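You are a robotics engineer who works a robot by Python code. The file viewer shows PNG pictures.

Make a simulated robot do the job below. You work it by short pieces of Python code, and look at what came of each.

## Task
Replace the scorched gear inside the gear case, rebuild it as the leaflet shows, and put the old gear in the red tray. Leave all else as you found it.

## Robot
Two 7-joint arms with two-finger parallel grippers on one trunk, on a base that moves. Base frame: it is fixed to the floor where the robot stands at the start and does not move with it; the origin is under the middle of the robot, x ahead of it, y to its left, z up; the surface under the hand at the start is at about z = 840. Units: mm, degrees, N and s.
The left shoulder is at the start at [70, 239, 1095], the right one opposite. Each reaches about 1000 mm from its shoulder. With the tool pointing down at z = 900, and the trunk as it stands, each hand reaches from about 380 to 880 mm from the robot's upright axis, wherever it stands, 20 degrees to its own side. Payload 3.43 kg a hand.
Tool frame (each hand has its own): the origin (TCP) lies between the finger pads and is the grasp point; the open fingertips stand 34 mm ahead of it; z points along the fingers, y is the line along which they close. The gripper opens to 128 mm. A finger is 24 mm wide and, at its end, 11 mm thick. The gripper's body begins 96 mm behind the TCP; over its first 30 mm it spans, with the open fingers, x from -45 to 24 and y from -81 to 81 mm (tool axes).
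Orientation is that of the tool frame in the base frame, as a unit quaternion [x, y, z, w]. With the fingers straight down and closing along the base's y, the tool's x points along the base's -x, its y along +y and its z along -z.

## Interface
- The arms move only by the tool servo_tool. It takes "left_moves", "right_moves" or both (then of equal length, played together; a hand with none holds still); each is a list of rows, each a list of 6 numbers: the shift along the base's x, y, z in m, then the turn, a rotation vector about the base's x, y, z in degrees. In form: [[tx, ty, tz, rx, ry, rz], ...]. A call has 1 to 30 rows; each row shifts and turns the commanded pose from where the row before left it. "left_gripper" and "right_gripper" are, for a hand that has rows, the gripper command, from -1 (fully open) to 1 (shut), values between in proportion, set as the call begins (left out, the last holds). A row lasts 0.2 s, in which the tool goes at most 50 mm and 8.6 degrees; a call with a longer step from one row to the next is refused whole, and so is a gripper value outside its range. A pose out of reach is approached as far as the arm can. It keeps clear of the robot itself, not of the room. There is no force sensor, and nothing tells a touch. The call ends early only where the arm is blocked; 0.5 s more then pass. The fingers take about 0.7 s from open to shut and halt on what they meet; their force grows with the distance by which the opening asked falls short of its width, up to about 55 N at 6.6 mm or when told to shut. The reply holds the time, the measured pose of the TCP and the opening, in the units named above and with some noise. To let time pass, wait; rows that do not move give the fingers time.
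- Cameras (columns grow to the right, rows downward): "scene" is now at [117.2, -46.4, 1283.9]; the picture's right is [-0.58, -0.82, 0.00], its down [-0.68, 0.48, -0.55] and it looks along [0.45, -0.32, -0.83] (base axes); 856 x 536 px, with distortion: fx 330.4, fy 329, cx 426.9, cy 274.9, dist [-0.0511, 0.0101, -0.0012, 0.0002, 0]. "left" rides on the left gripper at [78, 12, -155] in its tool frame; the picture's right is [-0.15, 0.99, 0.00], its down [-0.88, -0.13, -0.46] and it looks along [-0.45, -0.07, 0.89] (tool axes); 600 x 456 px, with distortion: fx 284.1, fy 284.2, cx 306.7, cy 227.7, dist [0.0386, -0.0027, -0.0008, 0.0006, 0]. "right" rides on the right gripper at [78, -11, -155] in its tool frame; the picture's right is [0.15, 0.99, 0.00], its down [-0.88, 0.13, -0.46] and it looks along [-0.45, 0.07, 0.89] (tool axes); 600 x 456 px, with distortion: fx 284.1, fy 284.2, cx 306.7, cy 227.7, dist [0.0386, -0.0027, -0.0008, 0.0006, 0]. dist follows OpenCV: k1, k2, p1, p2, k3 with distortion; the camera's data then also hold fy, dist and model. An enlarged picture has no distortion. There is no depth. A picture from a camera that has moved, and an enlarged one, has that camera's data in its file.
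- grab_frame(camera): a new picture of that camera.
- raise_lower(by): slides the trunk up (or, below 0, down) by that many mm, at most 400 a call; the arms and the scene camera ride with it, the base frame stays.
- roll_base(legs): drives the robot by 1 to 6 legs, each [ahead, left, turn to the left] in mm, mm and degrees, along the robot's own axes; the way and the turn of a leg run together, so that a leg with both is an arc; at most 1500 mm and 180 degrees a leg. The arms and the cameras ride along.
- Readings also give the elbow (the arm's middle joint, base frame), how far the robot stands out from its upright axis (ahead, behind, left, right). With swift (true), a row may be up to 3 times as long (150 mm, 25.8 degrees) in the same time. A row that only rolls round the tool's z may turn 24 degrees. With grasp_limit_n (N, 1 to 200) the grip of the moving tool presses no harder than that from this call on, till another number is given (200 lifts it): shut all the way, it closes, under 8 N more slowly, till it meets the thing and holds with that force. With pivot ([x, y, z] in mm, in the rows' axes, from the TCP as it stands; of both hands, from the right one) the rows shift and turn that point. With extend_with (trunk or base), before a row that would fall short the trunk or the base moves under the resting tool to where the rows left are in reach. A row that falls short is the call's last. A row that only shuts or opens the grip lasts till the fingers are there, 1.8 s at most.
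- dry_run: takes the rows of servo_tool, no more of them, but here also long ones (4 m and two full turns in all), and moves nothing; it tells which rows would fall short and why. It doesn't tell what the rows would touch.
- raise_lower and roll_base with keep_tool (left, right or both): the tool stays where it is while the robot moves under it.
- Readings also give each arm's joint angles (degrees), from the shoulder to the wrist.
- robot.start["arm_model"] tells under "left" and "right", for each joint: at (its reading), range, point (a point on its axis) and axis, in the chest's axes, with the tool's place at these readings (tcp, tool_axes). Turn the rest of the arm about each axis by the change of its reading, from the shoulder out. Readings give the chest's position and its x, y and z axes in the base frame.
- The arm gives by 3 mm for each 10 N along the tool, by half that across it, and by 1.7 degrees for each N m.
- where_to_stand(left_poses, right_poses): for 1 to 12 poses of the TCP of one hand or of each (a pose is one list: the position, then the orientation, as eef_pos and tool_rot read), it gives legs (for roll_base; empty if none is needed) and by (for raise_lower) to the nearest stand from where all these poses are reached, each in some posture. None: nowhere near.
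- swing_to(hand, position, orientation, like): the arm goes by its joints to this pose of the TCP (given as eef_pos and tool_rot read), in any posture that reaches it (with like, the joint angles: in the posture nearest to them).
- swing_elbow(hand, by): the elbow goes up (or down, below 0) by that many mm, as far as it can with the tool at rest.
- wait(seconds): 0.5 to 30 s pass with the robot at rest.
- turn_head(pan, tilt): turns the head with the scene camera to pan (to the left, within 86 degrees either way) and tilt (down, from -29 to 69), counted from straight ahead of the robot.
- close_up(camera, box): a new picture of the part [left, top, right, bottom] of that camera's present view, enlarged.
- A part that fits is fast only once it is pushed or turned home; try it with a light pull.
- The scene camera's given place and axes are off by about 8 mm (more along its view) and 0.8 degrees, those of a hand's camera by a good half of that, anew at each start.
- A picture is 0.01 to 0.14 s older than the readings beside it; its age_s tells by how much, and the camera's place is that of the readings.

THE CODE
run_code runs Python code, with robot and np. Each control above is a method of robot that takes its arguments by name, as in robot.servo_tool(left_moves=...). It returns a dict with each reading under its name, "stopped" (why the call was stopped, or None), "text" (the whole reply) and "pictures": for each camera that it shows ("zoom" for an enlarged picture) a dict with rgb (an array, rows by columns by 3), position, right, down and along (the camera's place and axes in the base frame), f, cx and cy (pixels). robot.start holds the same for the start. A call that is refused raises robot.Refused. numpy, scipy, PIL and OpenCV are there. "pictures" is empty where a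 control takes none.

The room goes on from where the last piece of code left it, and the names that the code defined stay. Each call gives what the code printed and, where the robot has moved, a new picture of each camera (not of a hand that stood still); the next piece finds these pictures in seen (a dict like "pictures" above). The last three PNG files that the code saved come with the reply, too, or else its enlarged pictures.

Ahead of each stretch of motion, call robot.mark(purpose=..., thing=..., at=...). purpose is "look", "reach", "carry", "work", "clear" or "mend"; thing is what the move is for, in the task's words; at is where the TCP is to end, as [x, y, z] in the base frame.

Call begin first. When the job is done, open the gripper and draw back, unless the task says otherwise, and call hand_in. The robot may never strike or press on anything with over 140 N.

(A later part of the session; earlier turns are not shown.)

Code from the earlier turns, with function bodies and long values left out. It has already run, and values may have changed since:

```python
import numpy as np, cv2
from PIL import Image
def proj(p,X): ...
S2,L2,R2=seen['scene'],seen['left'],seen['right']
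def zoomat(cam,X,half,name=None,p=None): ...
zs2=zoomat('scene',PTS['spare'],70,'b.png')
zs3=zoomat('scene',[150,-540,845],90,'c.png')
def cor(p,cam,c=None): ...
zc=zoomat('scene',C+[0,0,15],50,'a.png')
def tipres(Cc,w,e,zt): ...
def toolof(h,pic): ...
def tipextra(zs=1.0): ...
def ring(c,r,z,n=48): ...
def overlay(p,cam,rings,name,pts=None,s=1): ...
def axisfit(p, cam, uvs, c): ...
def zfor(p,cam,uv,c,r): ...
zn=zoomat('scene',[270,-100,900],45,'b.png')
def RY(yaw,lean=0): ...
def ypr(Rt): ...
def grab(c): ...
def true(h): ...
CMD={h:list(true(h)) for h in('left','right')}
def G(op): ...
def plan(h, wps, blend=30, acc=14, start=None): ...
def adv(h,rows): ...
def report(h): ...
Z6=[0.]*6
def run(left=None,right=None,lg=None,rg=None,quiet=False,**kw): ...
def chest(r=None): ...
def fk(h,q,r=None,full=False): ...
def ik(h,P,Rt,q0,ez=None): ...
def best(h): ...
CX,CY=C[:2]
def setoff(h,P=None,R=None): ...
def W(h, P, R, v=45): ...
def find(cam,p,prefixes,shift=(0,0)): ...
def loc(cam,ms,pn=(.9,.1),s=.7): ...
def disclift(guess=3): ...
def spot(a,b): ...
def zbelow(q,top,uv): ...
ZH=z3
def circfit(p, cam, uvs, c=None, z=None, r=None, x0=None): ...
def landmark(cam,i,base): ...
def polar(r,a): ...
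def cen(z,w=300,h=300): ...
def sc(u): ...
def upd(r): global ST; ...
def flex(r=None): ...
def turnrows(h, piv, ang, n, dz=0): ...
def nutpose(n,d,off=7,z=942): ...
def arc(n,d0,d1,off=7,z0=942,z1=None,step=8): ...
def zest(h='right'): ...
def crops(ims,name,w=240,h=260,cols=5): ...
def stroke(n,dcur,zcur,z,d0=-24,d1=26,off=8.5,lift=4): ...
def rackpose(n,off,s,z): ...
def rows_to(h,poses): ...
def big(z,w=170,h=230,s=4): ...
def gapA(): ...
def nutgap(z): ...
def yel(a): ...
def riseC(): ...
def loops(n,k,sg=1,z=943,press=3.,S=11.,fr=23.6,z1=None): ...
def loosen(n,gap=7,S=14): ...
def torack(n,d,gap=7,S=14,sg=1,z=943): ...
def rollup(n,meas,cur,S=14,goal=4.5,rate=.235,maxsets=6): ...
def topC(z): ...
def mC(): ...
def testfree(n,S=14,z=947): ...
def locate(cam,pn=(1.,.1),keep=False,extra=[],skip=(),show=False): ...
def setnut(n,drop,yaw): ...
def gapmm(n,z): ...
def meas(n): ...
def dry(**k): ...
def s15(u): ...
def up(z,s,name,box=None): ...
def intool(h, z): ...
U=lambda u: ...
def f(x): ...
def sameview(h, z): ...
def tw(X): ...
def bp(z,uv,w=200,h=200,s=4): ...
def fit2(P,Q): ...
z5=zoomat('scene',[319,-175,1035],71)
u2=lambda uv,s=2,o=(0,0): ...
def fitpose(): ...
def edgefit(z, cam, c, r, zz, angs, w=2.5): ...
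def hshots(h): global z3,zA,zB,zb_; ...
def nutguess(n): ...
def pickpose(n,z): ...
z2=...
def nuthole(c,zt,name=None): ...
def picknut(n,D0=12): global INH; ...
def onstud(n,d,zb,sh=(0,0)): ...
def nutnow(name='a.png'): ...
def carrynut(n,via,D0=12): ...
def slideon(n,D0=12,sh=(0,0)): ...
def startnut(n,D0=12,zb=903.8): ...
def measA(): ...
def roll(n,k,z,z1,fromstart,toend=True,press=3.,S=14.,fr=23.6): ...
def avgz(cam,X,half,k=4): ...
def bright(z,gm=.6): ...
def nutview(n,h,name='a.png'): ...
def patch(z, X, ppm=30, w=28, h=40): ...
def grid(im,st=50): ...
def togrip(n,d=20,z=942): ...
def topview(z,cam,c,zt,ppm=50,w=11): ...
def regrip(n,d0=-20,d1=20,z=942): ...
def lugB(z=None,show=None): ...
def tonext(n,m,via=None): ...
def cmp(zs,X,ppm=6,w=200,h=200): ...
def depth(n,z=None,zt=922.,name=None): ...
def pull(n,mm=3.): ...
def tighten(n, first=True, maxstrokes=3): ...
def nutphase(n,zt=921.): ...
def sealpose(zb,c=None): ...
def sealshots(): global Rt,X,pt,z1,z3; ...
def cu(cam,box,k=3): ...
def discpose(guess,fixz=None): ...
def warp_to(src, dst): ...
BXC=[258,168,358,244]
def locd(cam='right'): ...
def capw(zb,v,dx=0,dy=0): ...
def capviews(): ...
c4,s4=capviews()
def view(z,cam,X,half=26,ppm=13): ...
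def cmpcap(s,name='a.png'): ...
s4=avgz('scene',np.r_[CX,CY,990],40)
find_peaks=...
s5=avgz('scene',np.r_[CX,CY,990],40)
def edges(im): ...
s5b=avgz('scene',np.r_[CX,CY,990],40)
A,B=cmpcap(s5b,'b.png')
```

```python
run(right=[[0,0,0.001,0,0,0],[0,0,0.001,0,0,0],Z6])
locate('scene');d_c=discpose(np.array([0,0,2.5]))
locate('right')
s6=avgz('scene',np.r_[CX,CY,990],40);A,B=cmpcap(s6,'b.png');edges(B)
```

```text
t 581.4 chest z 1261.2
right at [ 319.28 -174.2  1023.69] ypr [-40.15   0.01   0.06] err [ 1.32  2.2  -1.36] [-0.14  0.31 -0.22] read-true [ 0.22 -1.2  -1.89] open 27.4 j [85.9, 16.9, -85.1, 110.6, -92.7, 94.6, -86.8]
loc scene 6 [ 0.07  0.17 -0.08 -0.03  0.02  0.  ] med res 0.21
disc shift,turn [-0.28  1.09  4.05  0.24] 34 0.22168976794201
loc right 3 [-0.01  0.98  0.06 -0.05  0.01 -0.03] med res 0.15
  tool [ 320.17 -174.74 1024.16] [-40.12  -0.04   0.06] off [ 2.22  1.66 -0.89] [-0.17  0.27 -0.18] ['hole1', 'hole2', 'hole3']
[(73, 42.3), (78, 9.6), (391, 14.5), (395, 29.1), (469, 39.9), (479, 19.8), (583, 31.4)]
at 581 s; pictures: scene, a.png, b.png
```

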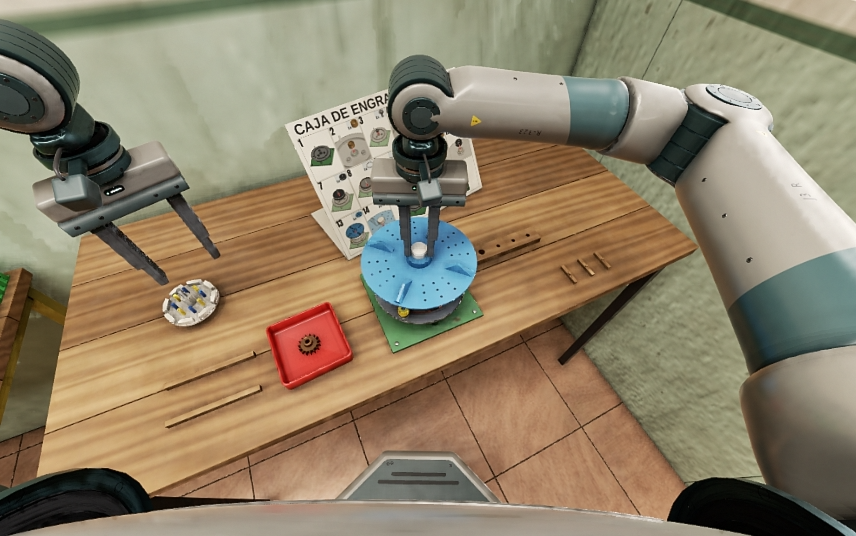

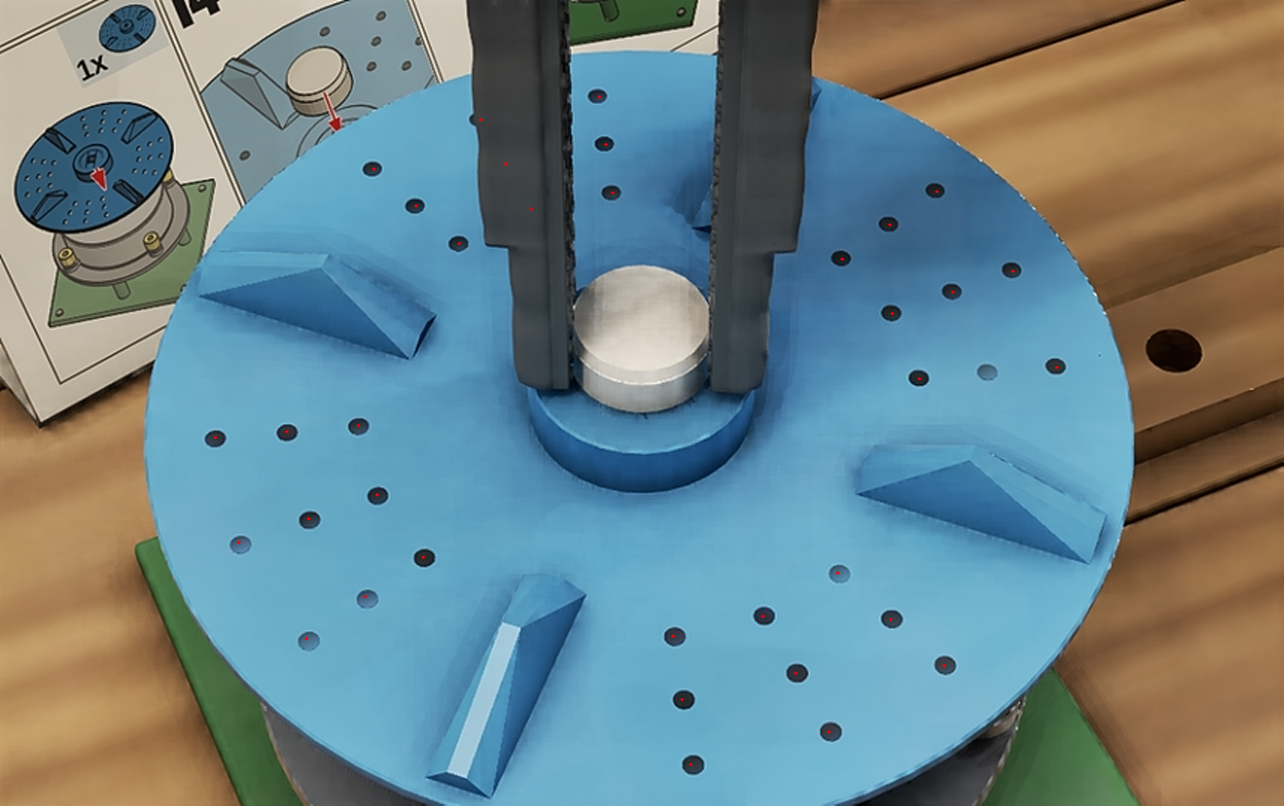

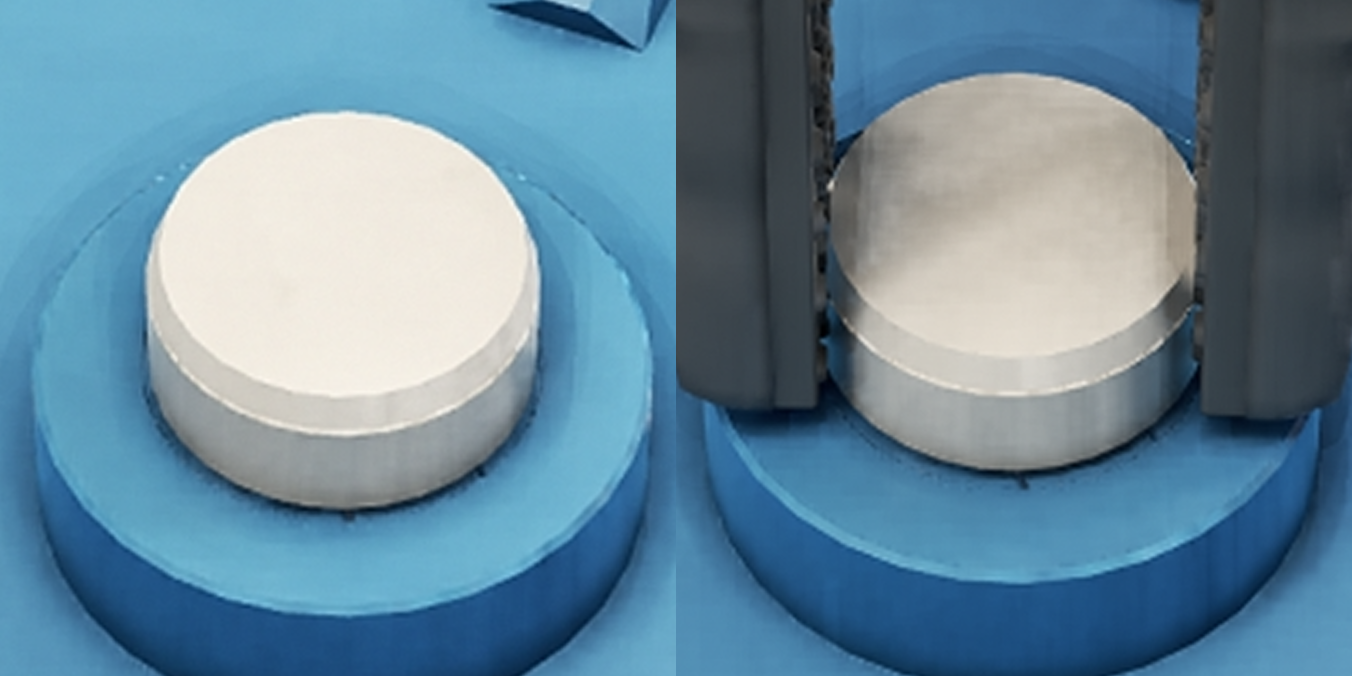

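```python
robot.mark(purpose='work',thing='white cap',at=[319.5,-175.4,1020])
run(right=[[0,-0.0002,-0.0018,0,0,0]]*2+[[0,0,-0.0018,0,0,0]]*2)
locate('scene');d_d=discpose(np.array([0,0,0.]))
locate('right')
s7=avgz('scene',np.r_[CX,CY,990],40);A,B=cmpcap(s7,'b.png');edges(B)
```

```text
t 582.3 chest z 1261.4
right at [ 320.19 -176.15 1019.49] ypr [-40.16   0.02   0.08] err [2.24 0.65 1.63] [-0.11  0.3  -0.23] read-true [-0.99  0.15 -0.39] open 27.4 j [85.5, 16.9, -85.3, 110.4, -93.2, 94.4, -87.1]
loc scene 6 [ 0.07  0.15 -0.06 -0.03  0.02  0.  ] med res 0.16
disc shift,turn [0.1  0.91 0.24 0.25] 34 0.1718962232260708
loc right 3 [ 0.26  0.44  0.09 -0.03  0.02 -0.02] med res 0.06
  tool [ 320.79 -176.15 1019.65] [-40.14  -0.01   0.09] off [2.84 0.64 1.8 ] [-0.13  0.28 -0.2 ] ['hole1', 'hole2', 'hole3']
[(101, 33.5), (105, 10.1), (383, 12.6), (423, 21.3), (495, 34.0), (504, 16.9), (514, 10.7), (606, 23.7)]
at 582 s; pictures: scene, right, a.png, b.png
```

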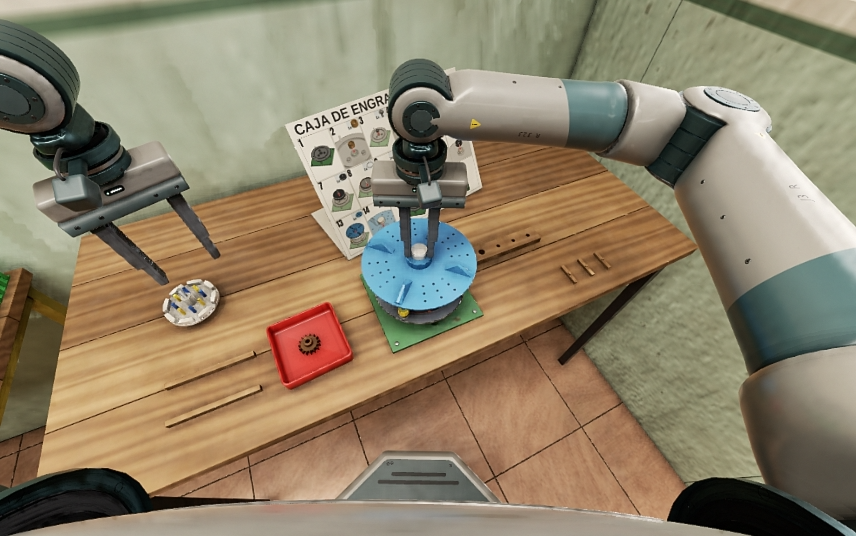

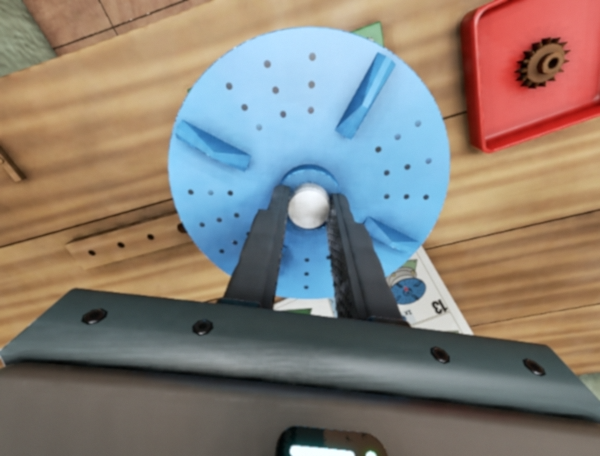

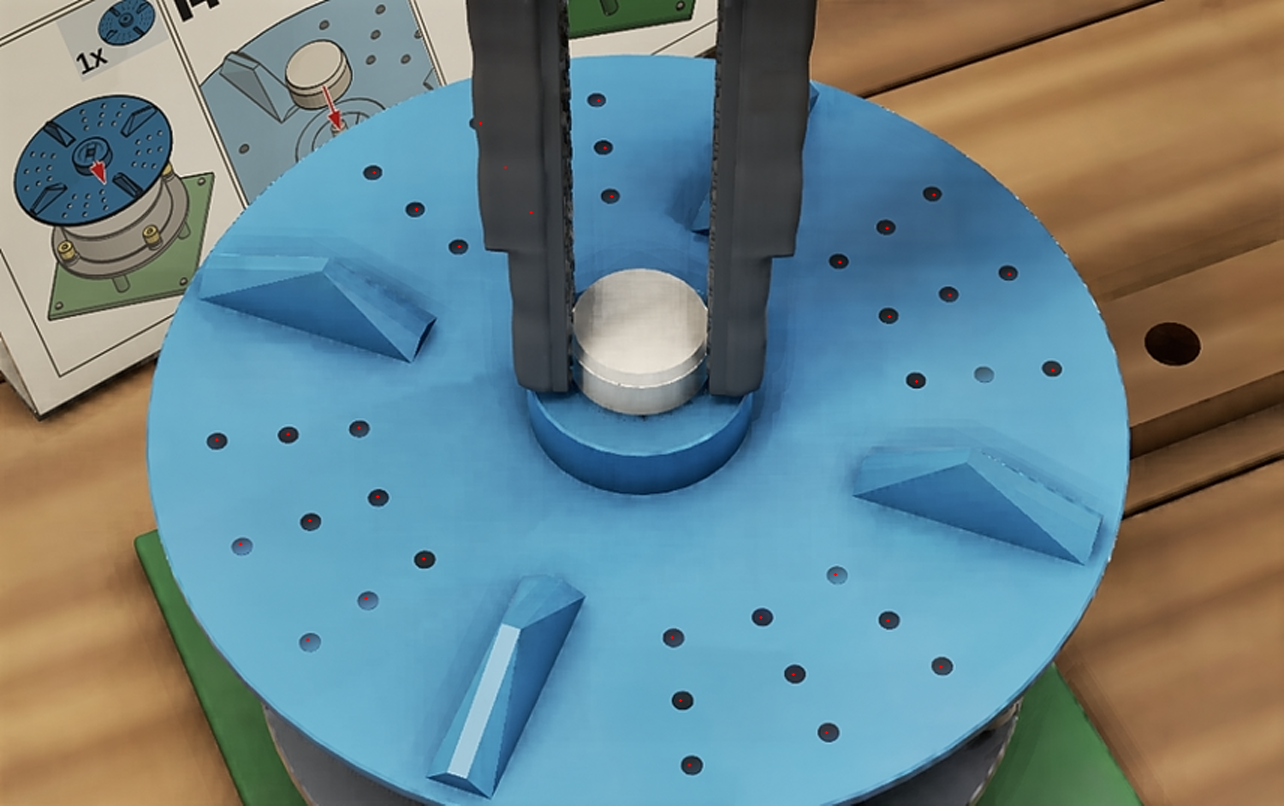

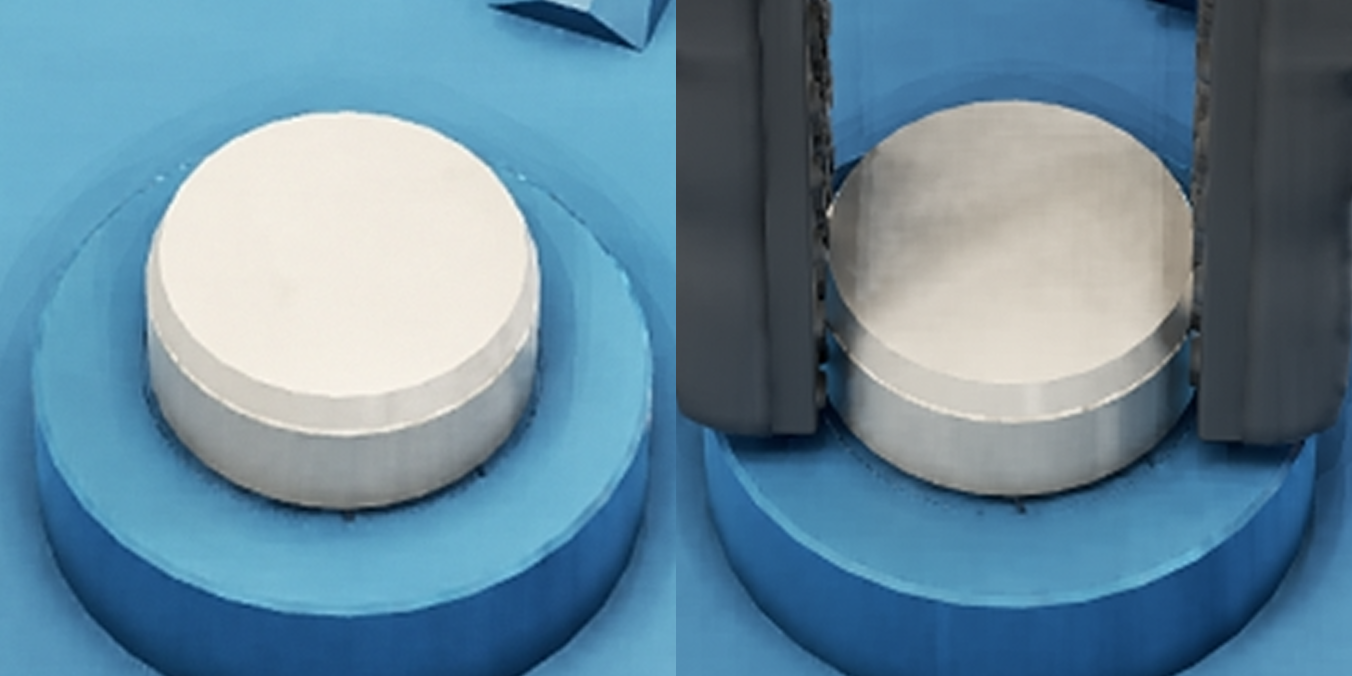

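```python
run(right=[[-0.0002,0,-0.0025,0,0,0]]*3+[[0,0,-0.002,0,0,0],Z6])
locate('scene');d_e=discpose(np.array([0,0,0.]))
locate('right')
s8=avgz('scene',np.r_[CX,CY,990],40);A,B=cmpcap(s8,'b.png');edges(B)
c8=cu('right',BXC);Image.fromarray(np.hstack([c4['rgb'],c8['rgb']])).save('a.png')
```

```text
t 583.3 chest z 1259.9
right at [ 321.07 -176.01 1019.61] ypr [-40.12  -0.28   0.09] err [ 3.71  0.78 11.25] [-0.3   0.06 -0.19] read-true [-2.07  0.11 -0.61] open 27.4 j [85.4, 17.0, -85.4, 110.4, -93.5, 94.3, -87.2]
loc scene 6 [ 0.07  0.15 -0.07 -0.03  0.02  0.  ] med res 0.2
disc shift,turn [0.04 1.02 0.08 0.23] 34 0.16475171315204307
loc right 3 [ 0.04 -0.27  0.05  0.02  0.01  0.01] med res 0.03
  tool [ 320.87 -175.83 1019.41] [-40.13  -0.26   0.1 ] off [ 3.52  0.97 11.06] [-0.29  0.07 -0.2 ] ['hole1', 'hole2', 'hole3']
[(103, 36.7), (423, 17.5), (494, 13.3), (498, 58.7), (503, 15.7), (508, 13.2), (609, 40.0)]
at 583 s; pictures: scene, b.png, a.png
```

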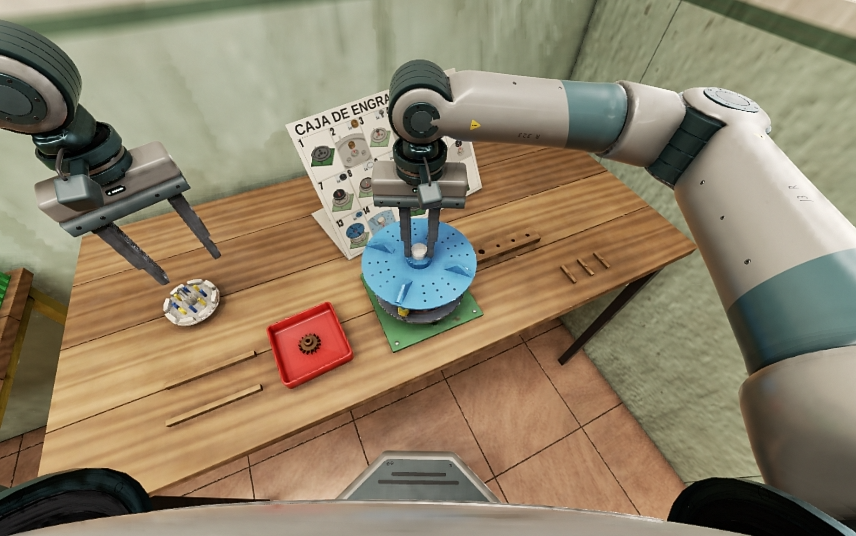

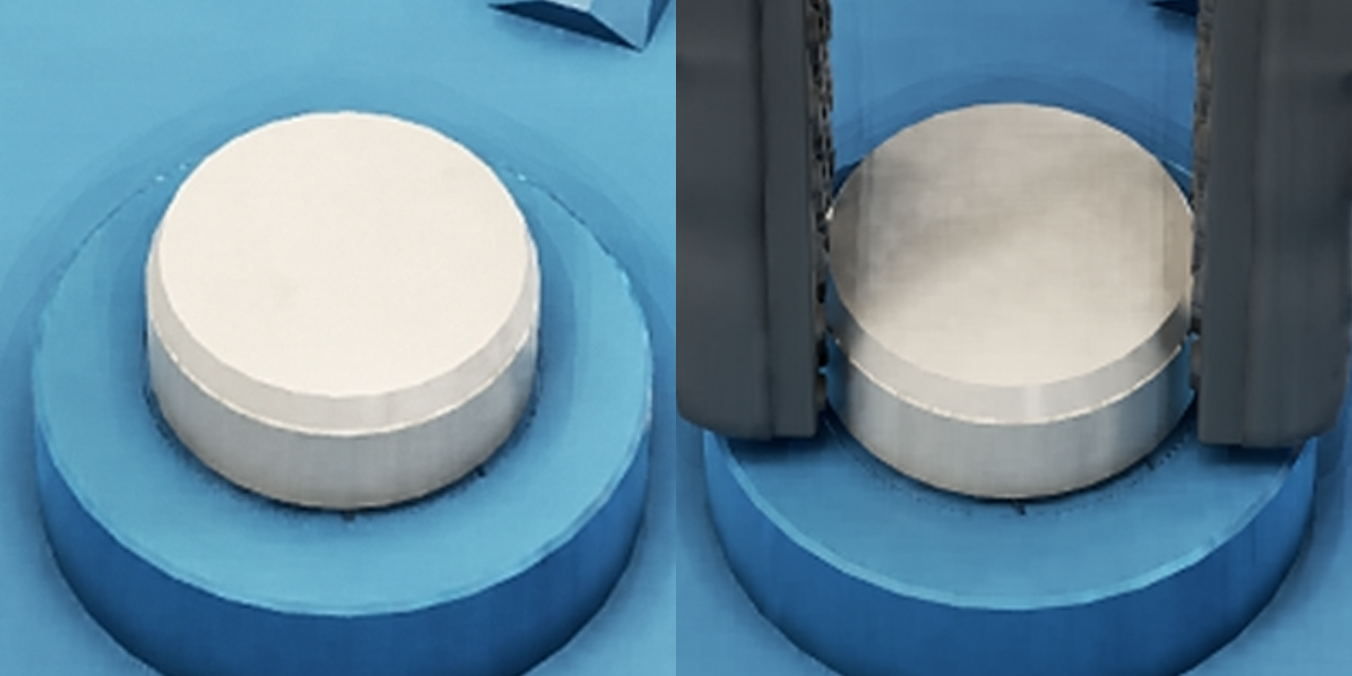

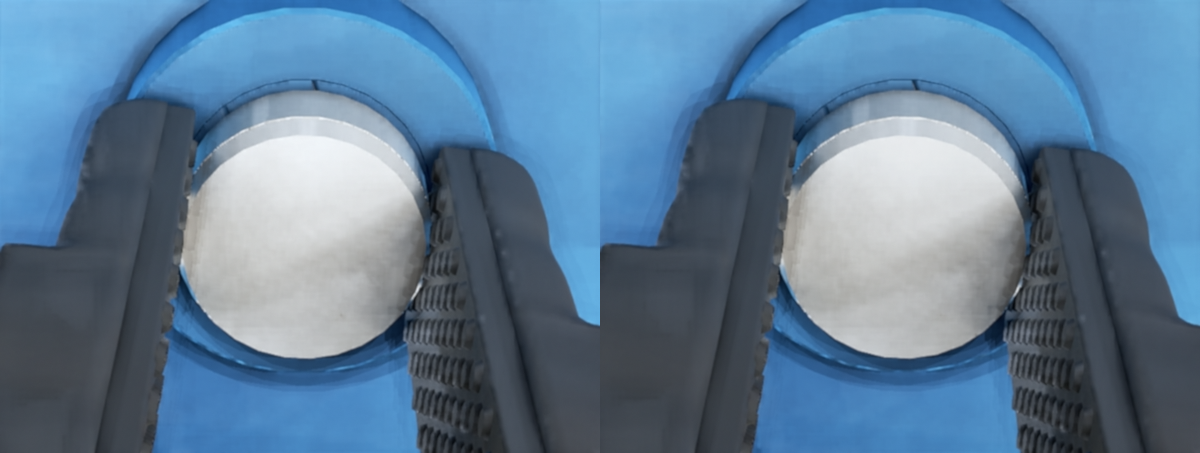

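```python
robot.mark(purpose='clear',thing='white cap',at=[225,-390,1090])
run(right=[[0.0004,0,0.004,0,0,0],[0.0002,0,0.0035,0,0,0],[0,0,0.002,0,0,0]],quiet=True)
run(right=[[0,0,0.0005,0,0,0],Z6],rg=70,quiet=True)
rows=plan('right',[W('right',(320,-175.6,1075),RY(-40),30),W('right',(225,-390,1090),RY(-40),45)],blend=30,acc=12)
if dry(right=rows): run(right=rows)
locate('scene');d_f=discpose(np.array([0,0,0.]))
s9=avgz('scene',np.r_[CX,CY,990],40);A,B=cmpcap(s9,'b.png');edges(A);edges(B)
```

```text
every row is in reach
t 588.0 chest z 1264.0
right at [ 224.82 -390.   1088.87] ypr [-40.06  -0.08   0.28] err [ 1.71  0.9  -1.14] [ 0.13 -0.17 -0.25] read-true [-1.42 -0.1  -0.87] open 70.2 j [89.8, 43.5, -79.7, 109.2, -87.0, 99.3, -114.3]
loc scene 6 [ 0.07  0.16 -0.07 -0.03  0.02  0.  ] med res 0.2
disc shift,turn [0.16 0.94 0.22 0.23] 35 0.14457549343480025
[(112, 32.9), (397, 16.8), (430, 15.6), (435, 35.0), (509, 31.1), (514, 20.3), (520, 9.5), (610, 10.6), (615, 37.6)]
[(95, 10.2), (99, 44.9), (417, 11.4), (423, 35.6), (495, 33.2), (503, 19.1), (514, 15.5), (608, 31.3)]
at 588 s; pictures: scene, right, a.png, b.png
```

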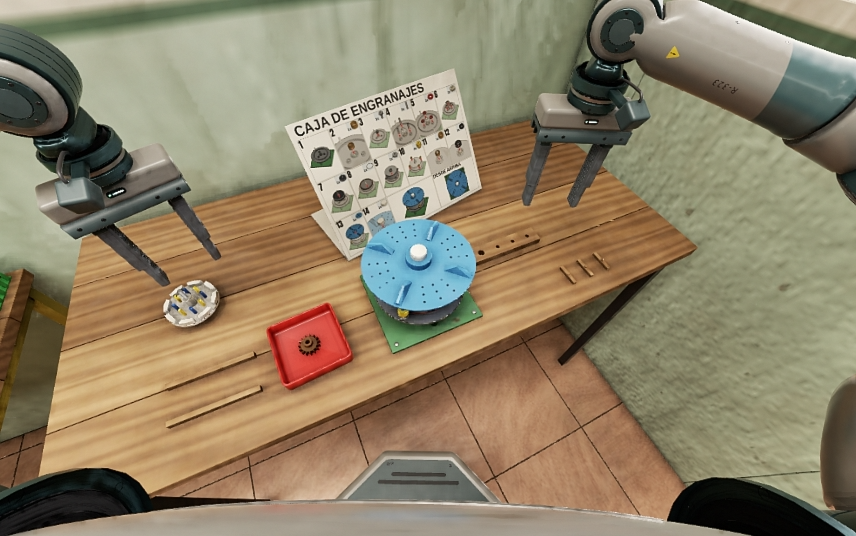

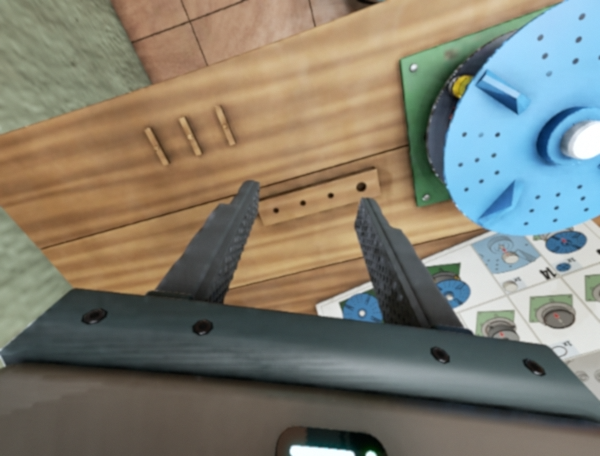

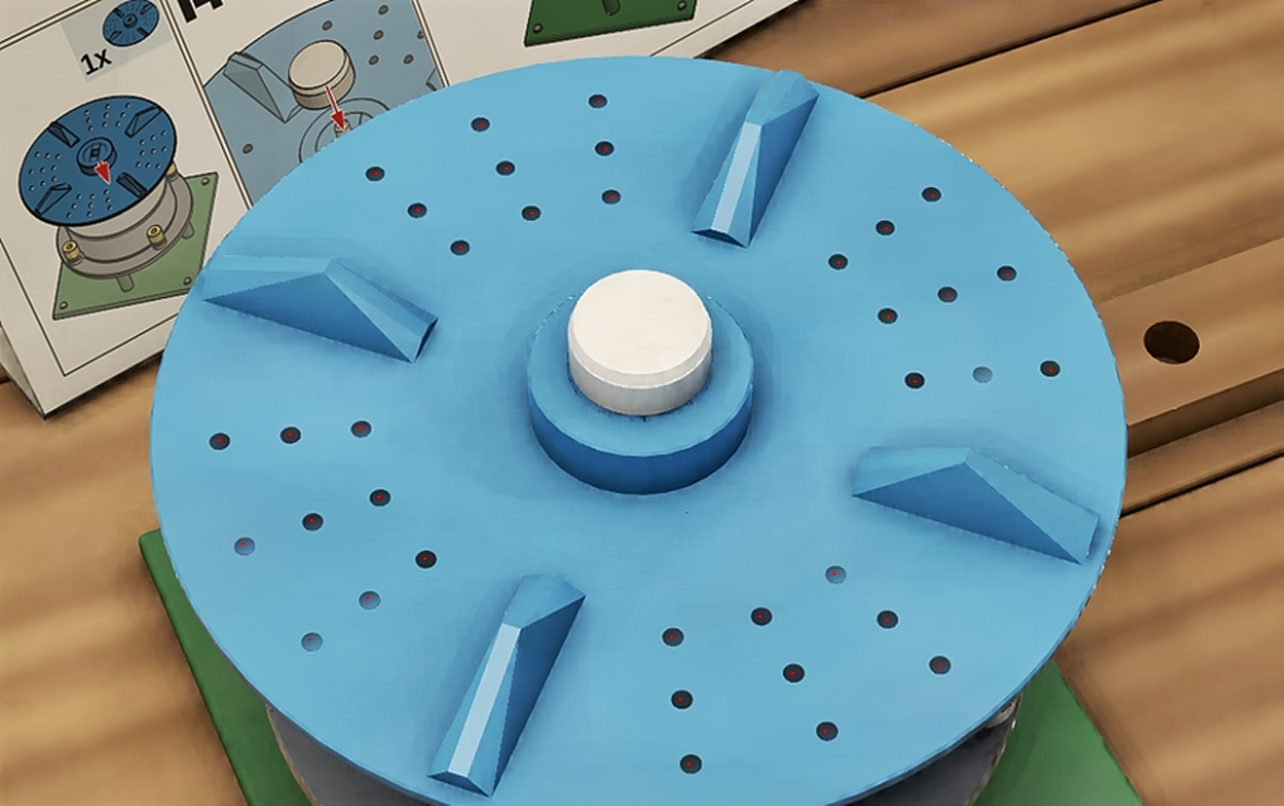

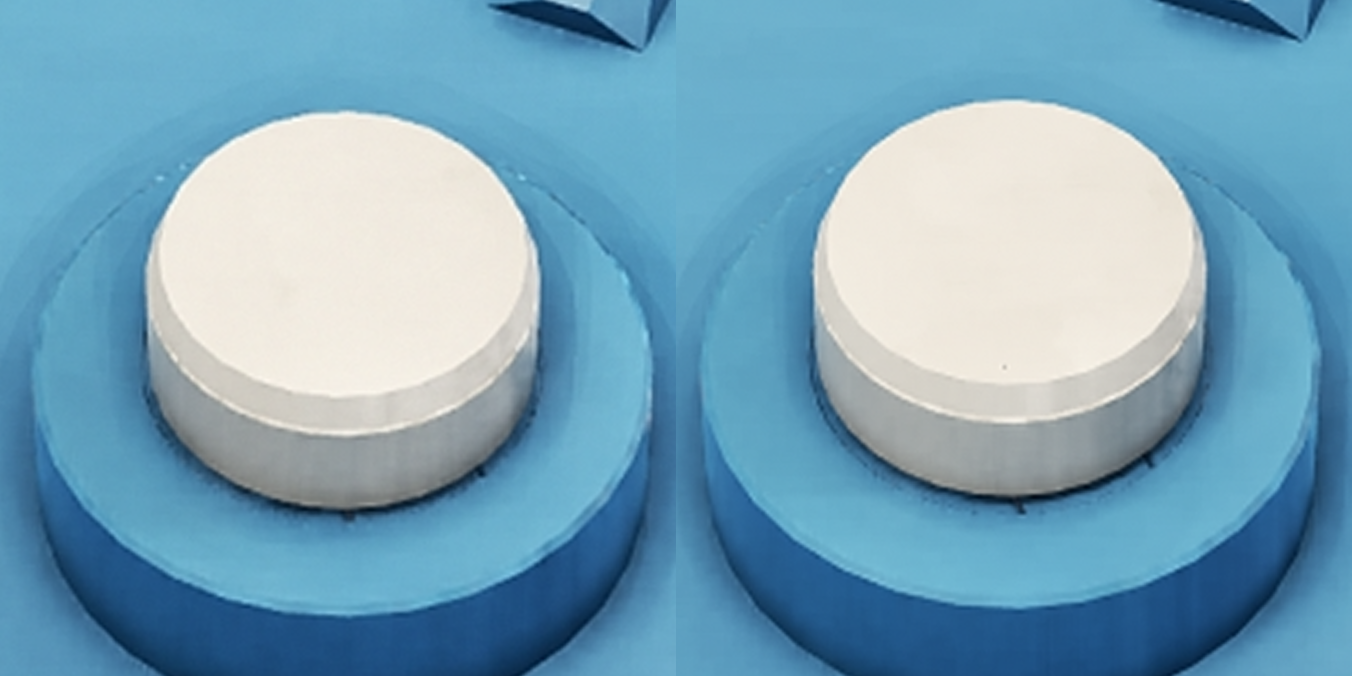

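```python
Sf=grab('scene')
Image.fromarray(np.vstack([S2['rgb'][40:460,100:740],Sf['rgb'][40:460,100:740]])).resize((1120,1470),Image.BICUBIC).save('a.png')
zf=zoomat('scene',np.r_[335,-95,880],135);Image.fromarray(zf['rgb']).resize((1284,805),Image.BICUBIC).save('b.png')
locate('right')
zr9=zoomat('right',np.r_[CX,CY,985],50);up(zr9,1.6,'c.png')
```

```text
loc right 6 [-0.61  0.19 -0.35 -0.01 -0.05  0.01] med res 0.2
  tool [ 224.44 -390.66 1089.27] [-40.08  -0.09   0.24] off [ 1.33  0.23 -0.73] [ 0.09 -0.15 -0.27] ['boltB', 'boltC', 'hole0', 'hole1', 'hole2', 'hole3']
at 588 s; pictures: a.png, b.png, c.png
```

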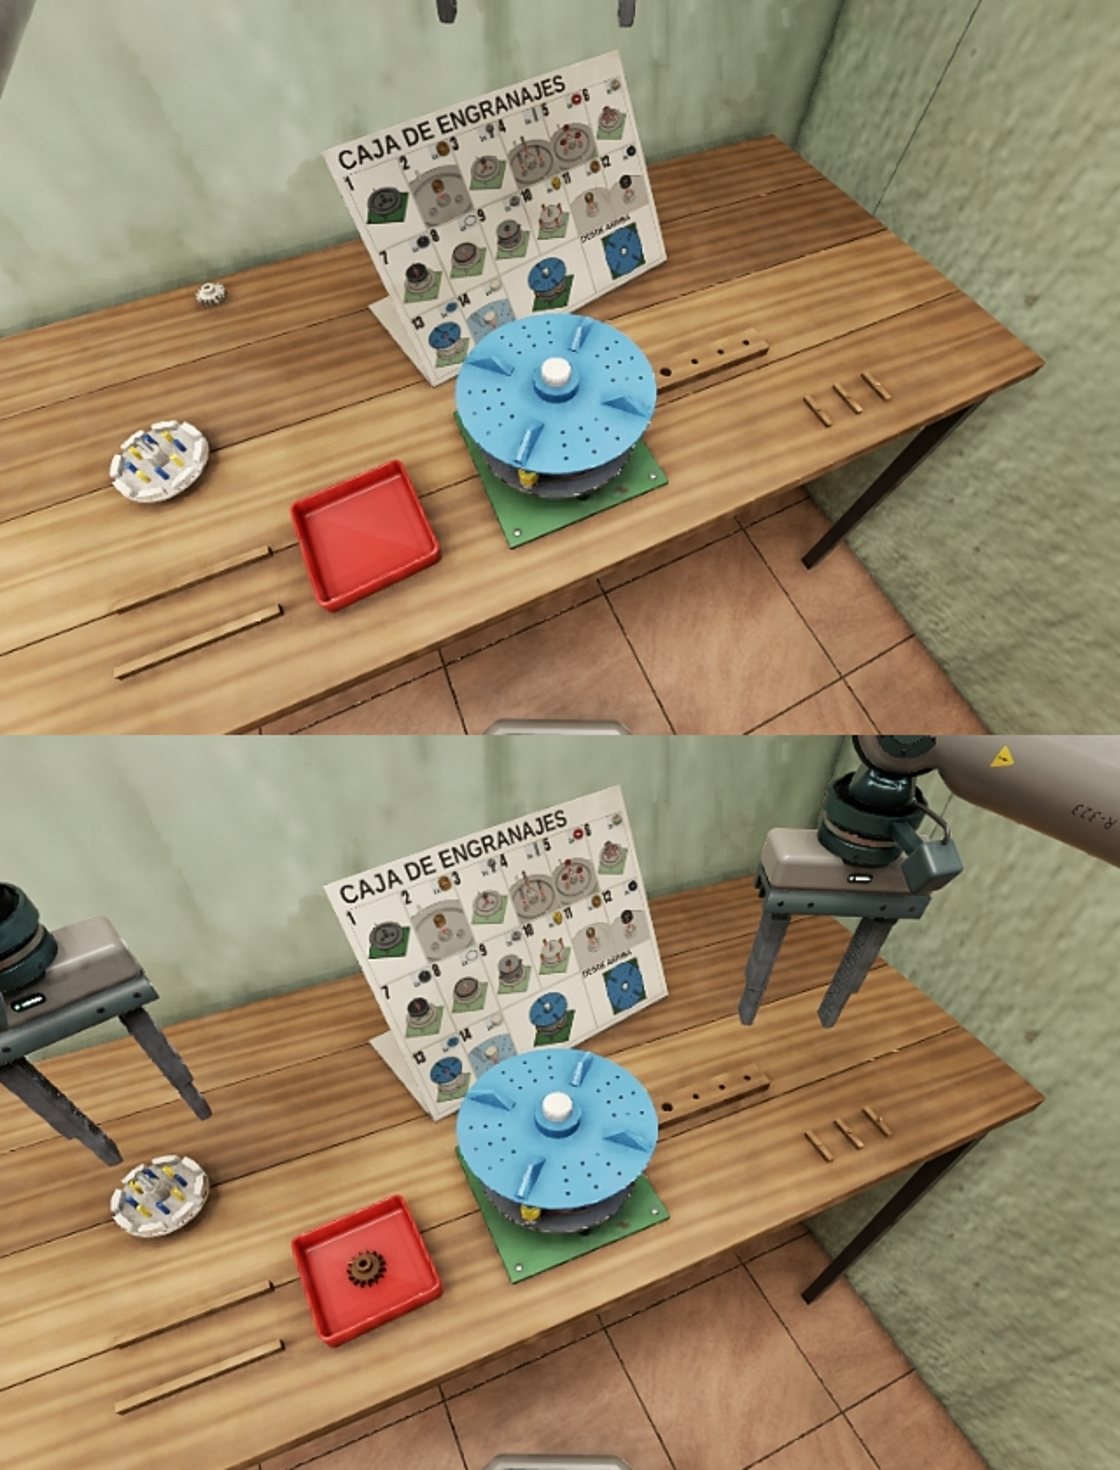

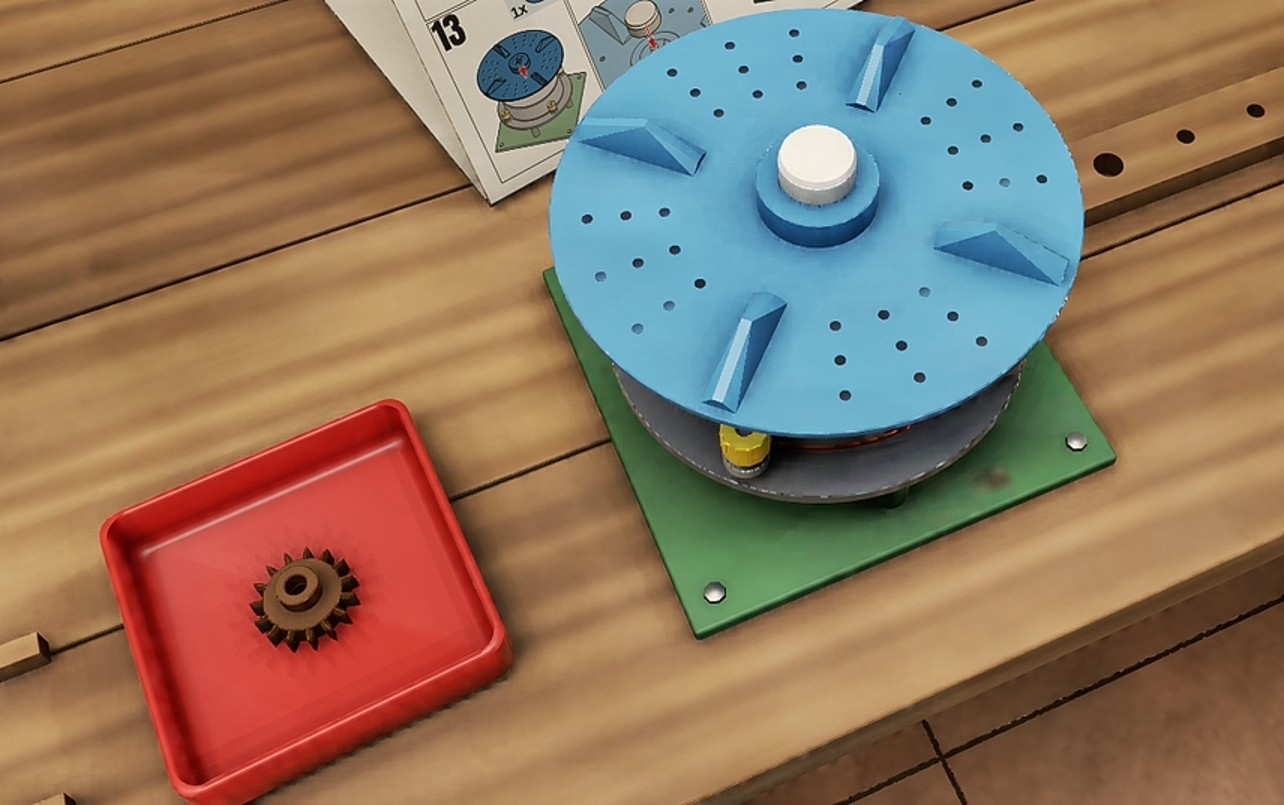

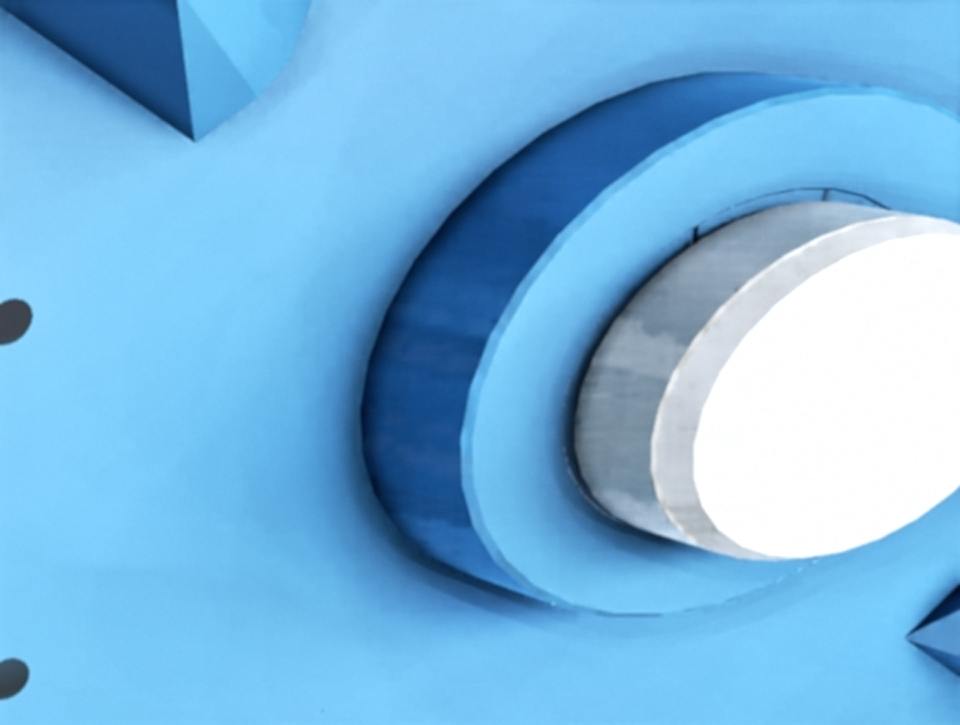

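```python
zf2=avgz('scene',np.r_[CX-30,CY+25,905],90)
X=np.r_[CX-55,CY+45,895]
ims=[view(z_,'scene',X,half=75,ppm=4.2) for z_ in (zs3,zf2)]
Image.fromarray(np.hstack([(255*(i/255.)**.7).astype(np.uint8) for i in ims])).save('a.png')
```

```text
at 588 s; pictures: a.png
```

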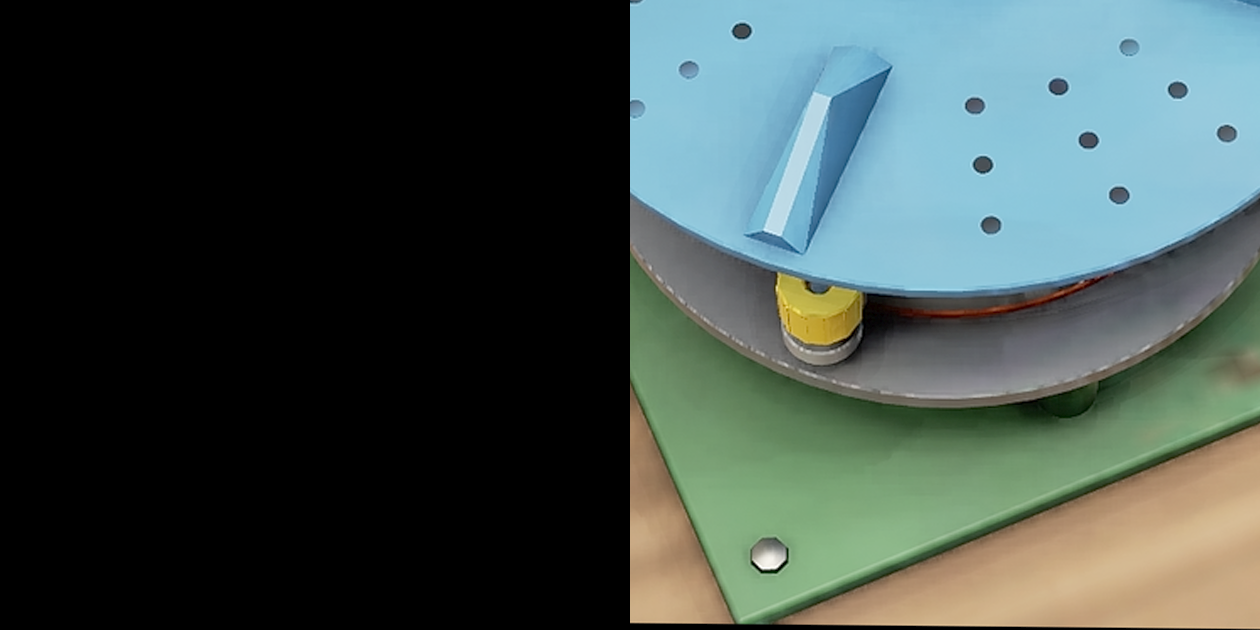

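```python
ims=[view(z_,'scene',X,half=75,ppm=3) for z_ in (zs2,zn,z2,z5,ZH,zf2)]
ims=[(255*(i/255.)**.7).astype(np.uint8) for i in ims]
Image.fromarray(np.vstack([np.hstack(ims[:3]),np.hstack(ims[3:])])).save('a.png')
```

```text
at 588 s; pictures: a.png
```

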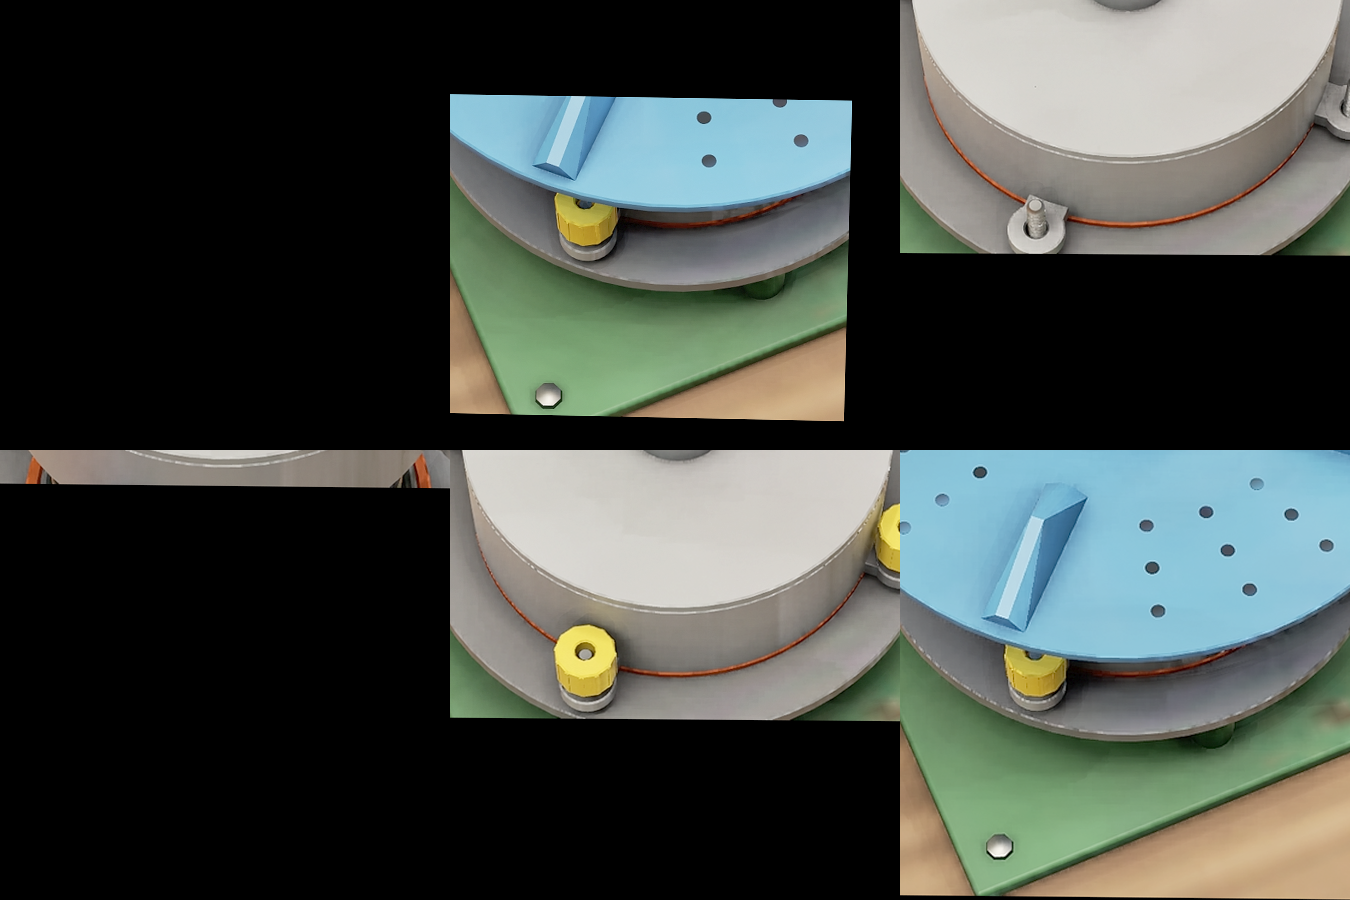

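Request:
hand_in()

```text
Handed in.
```

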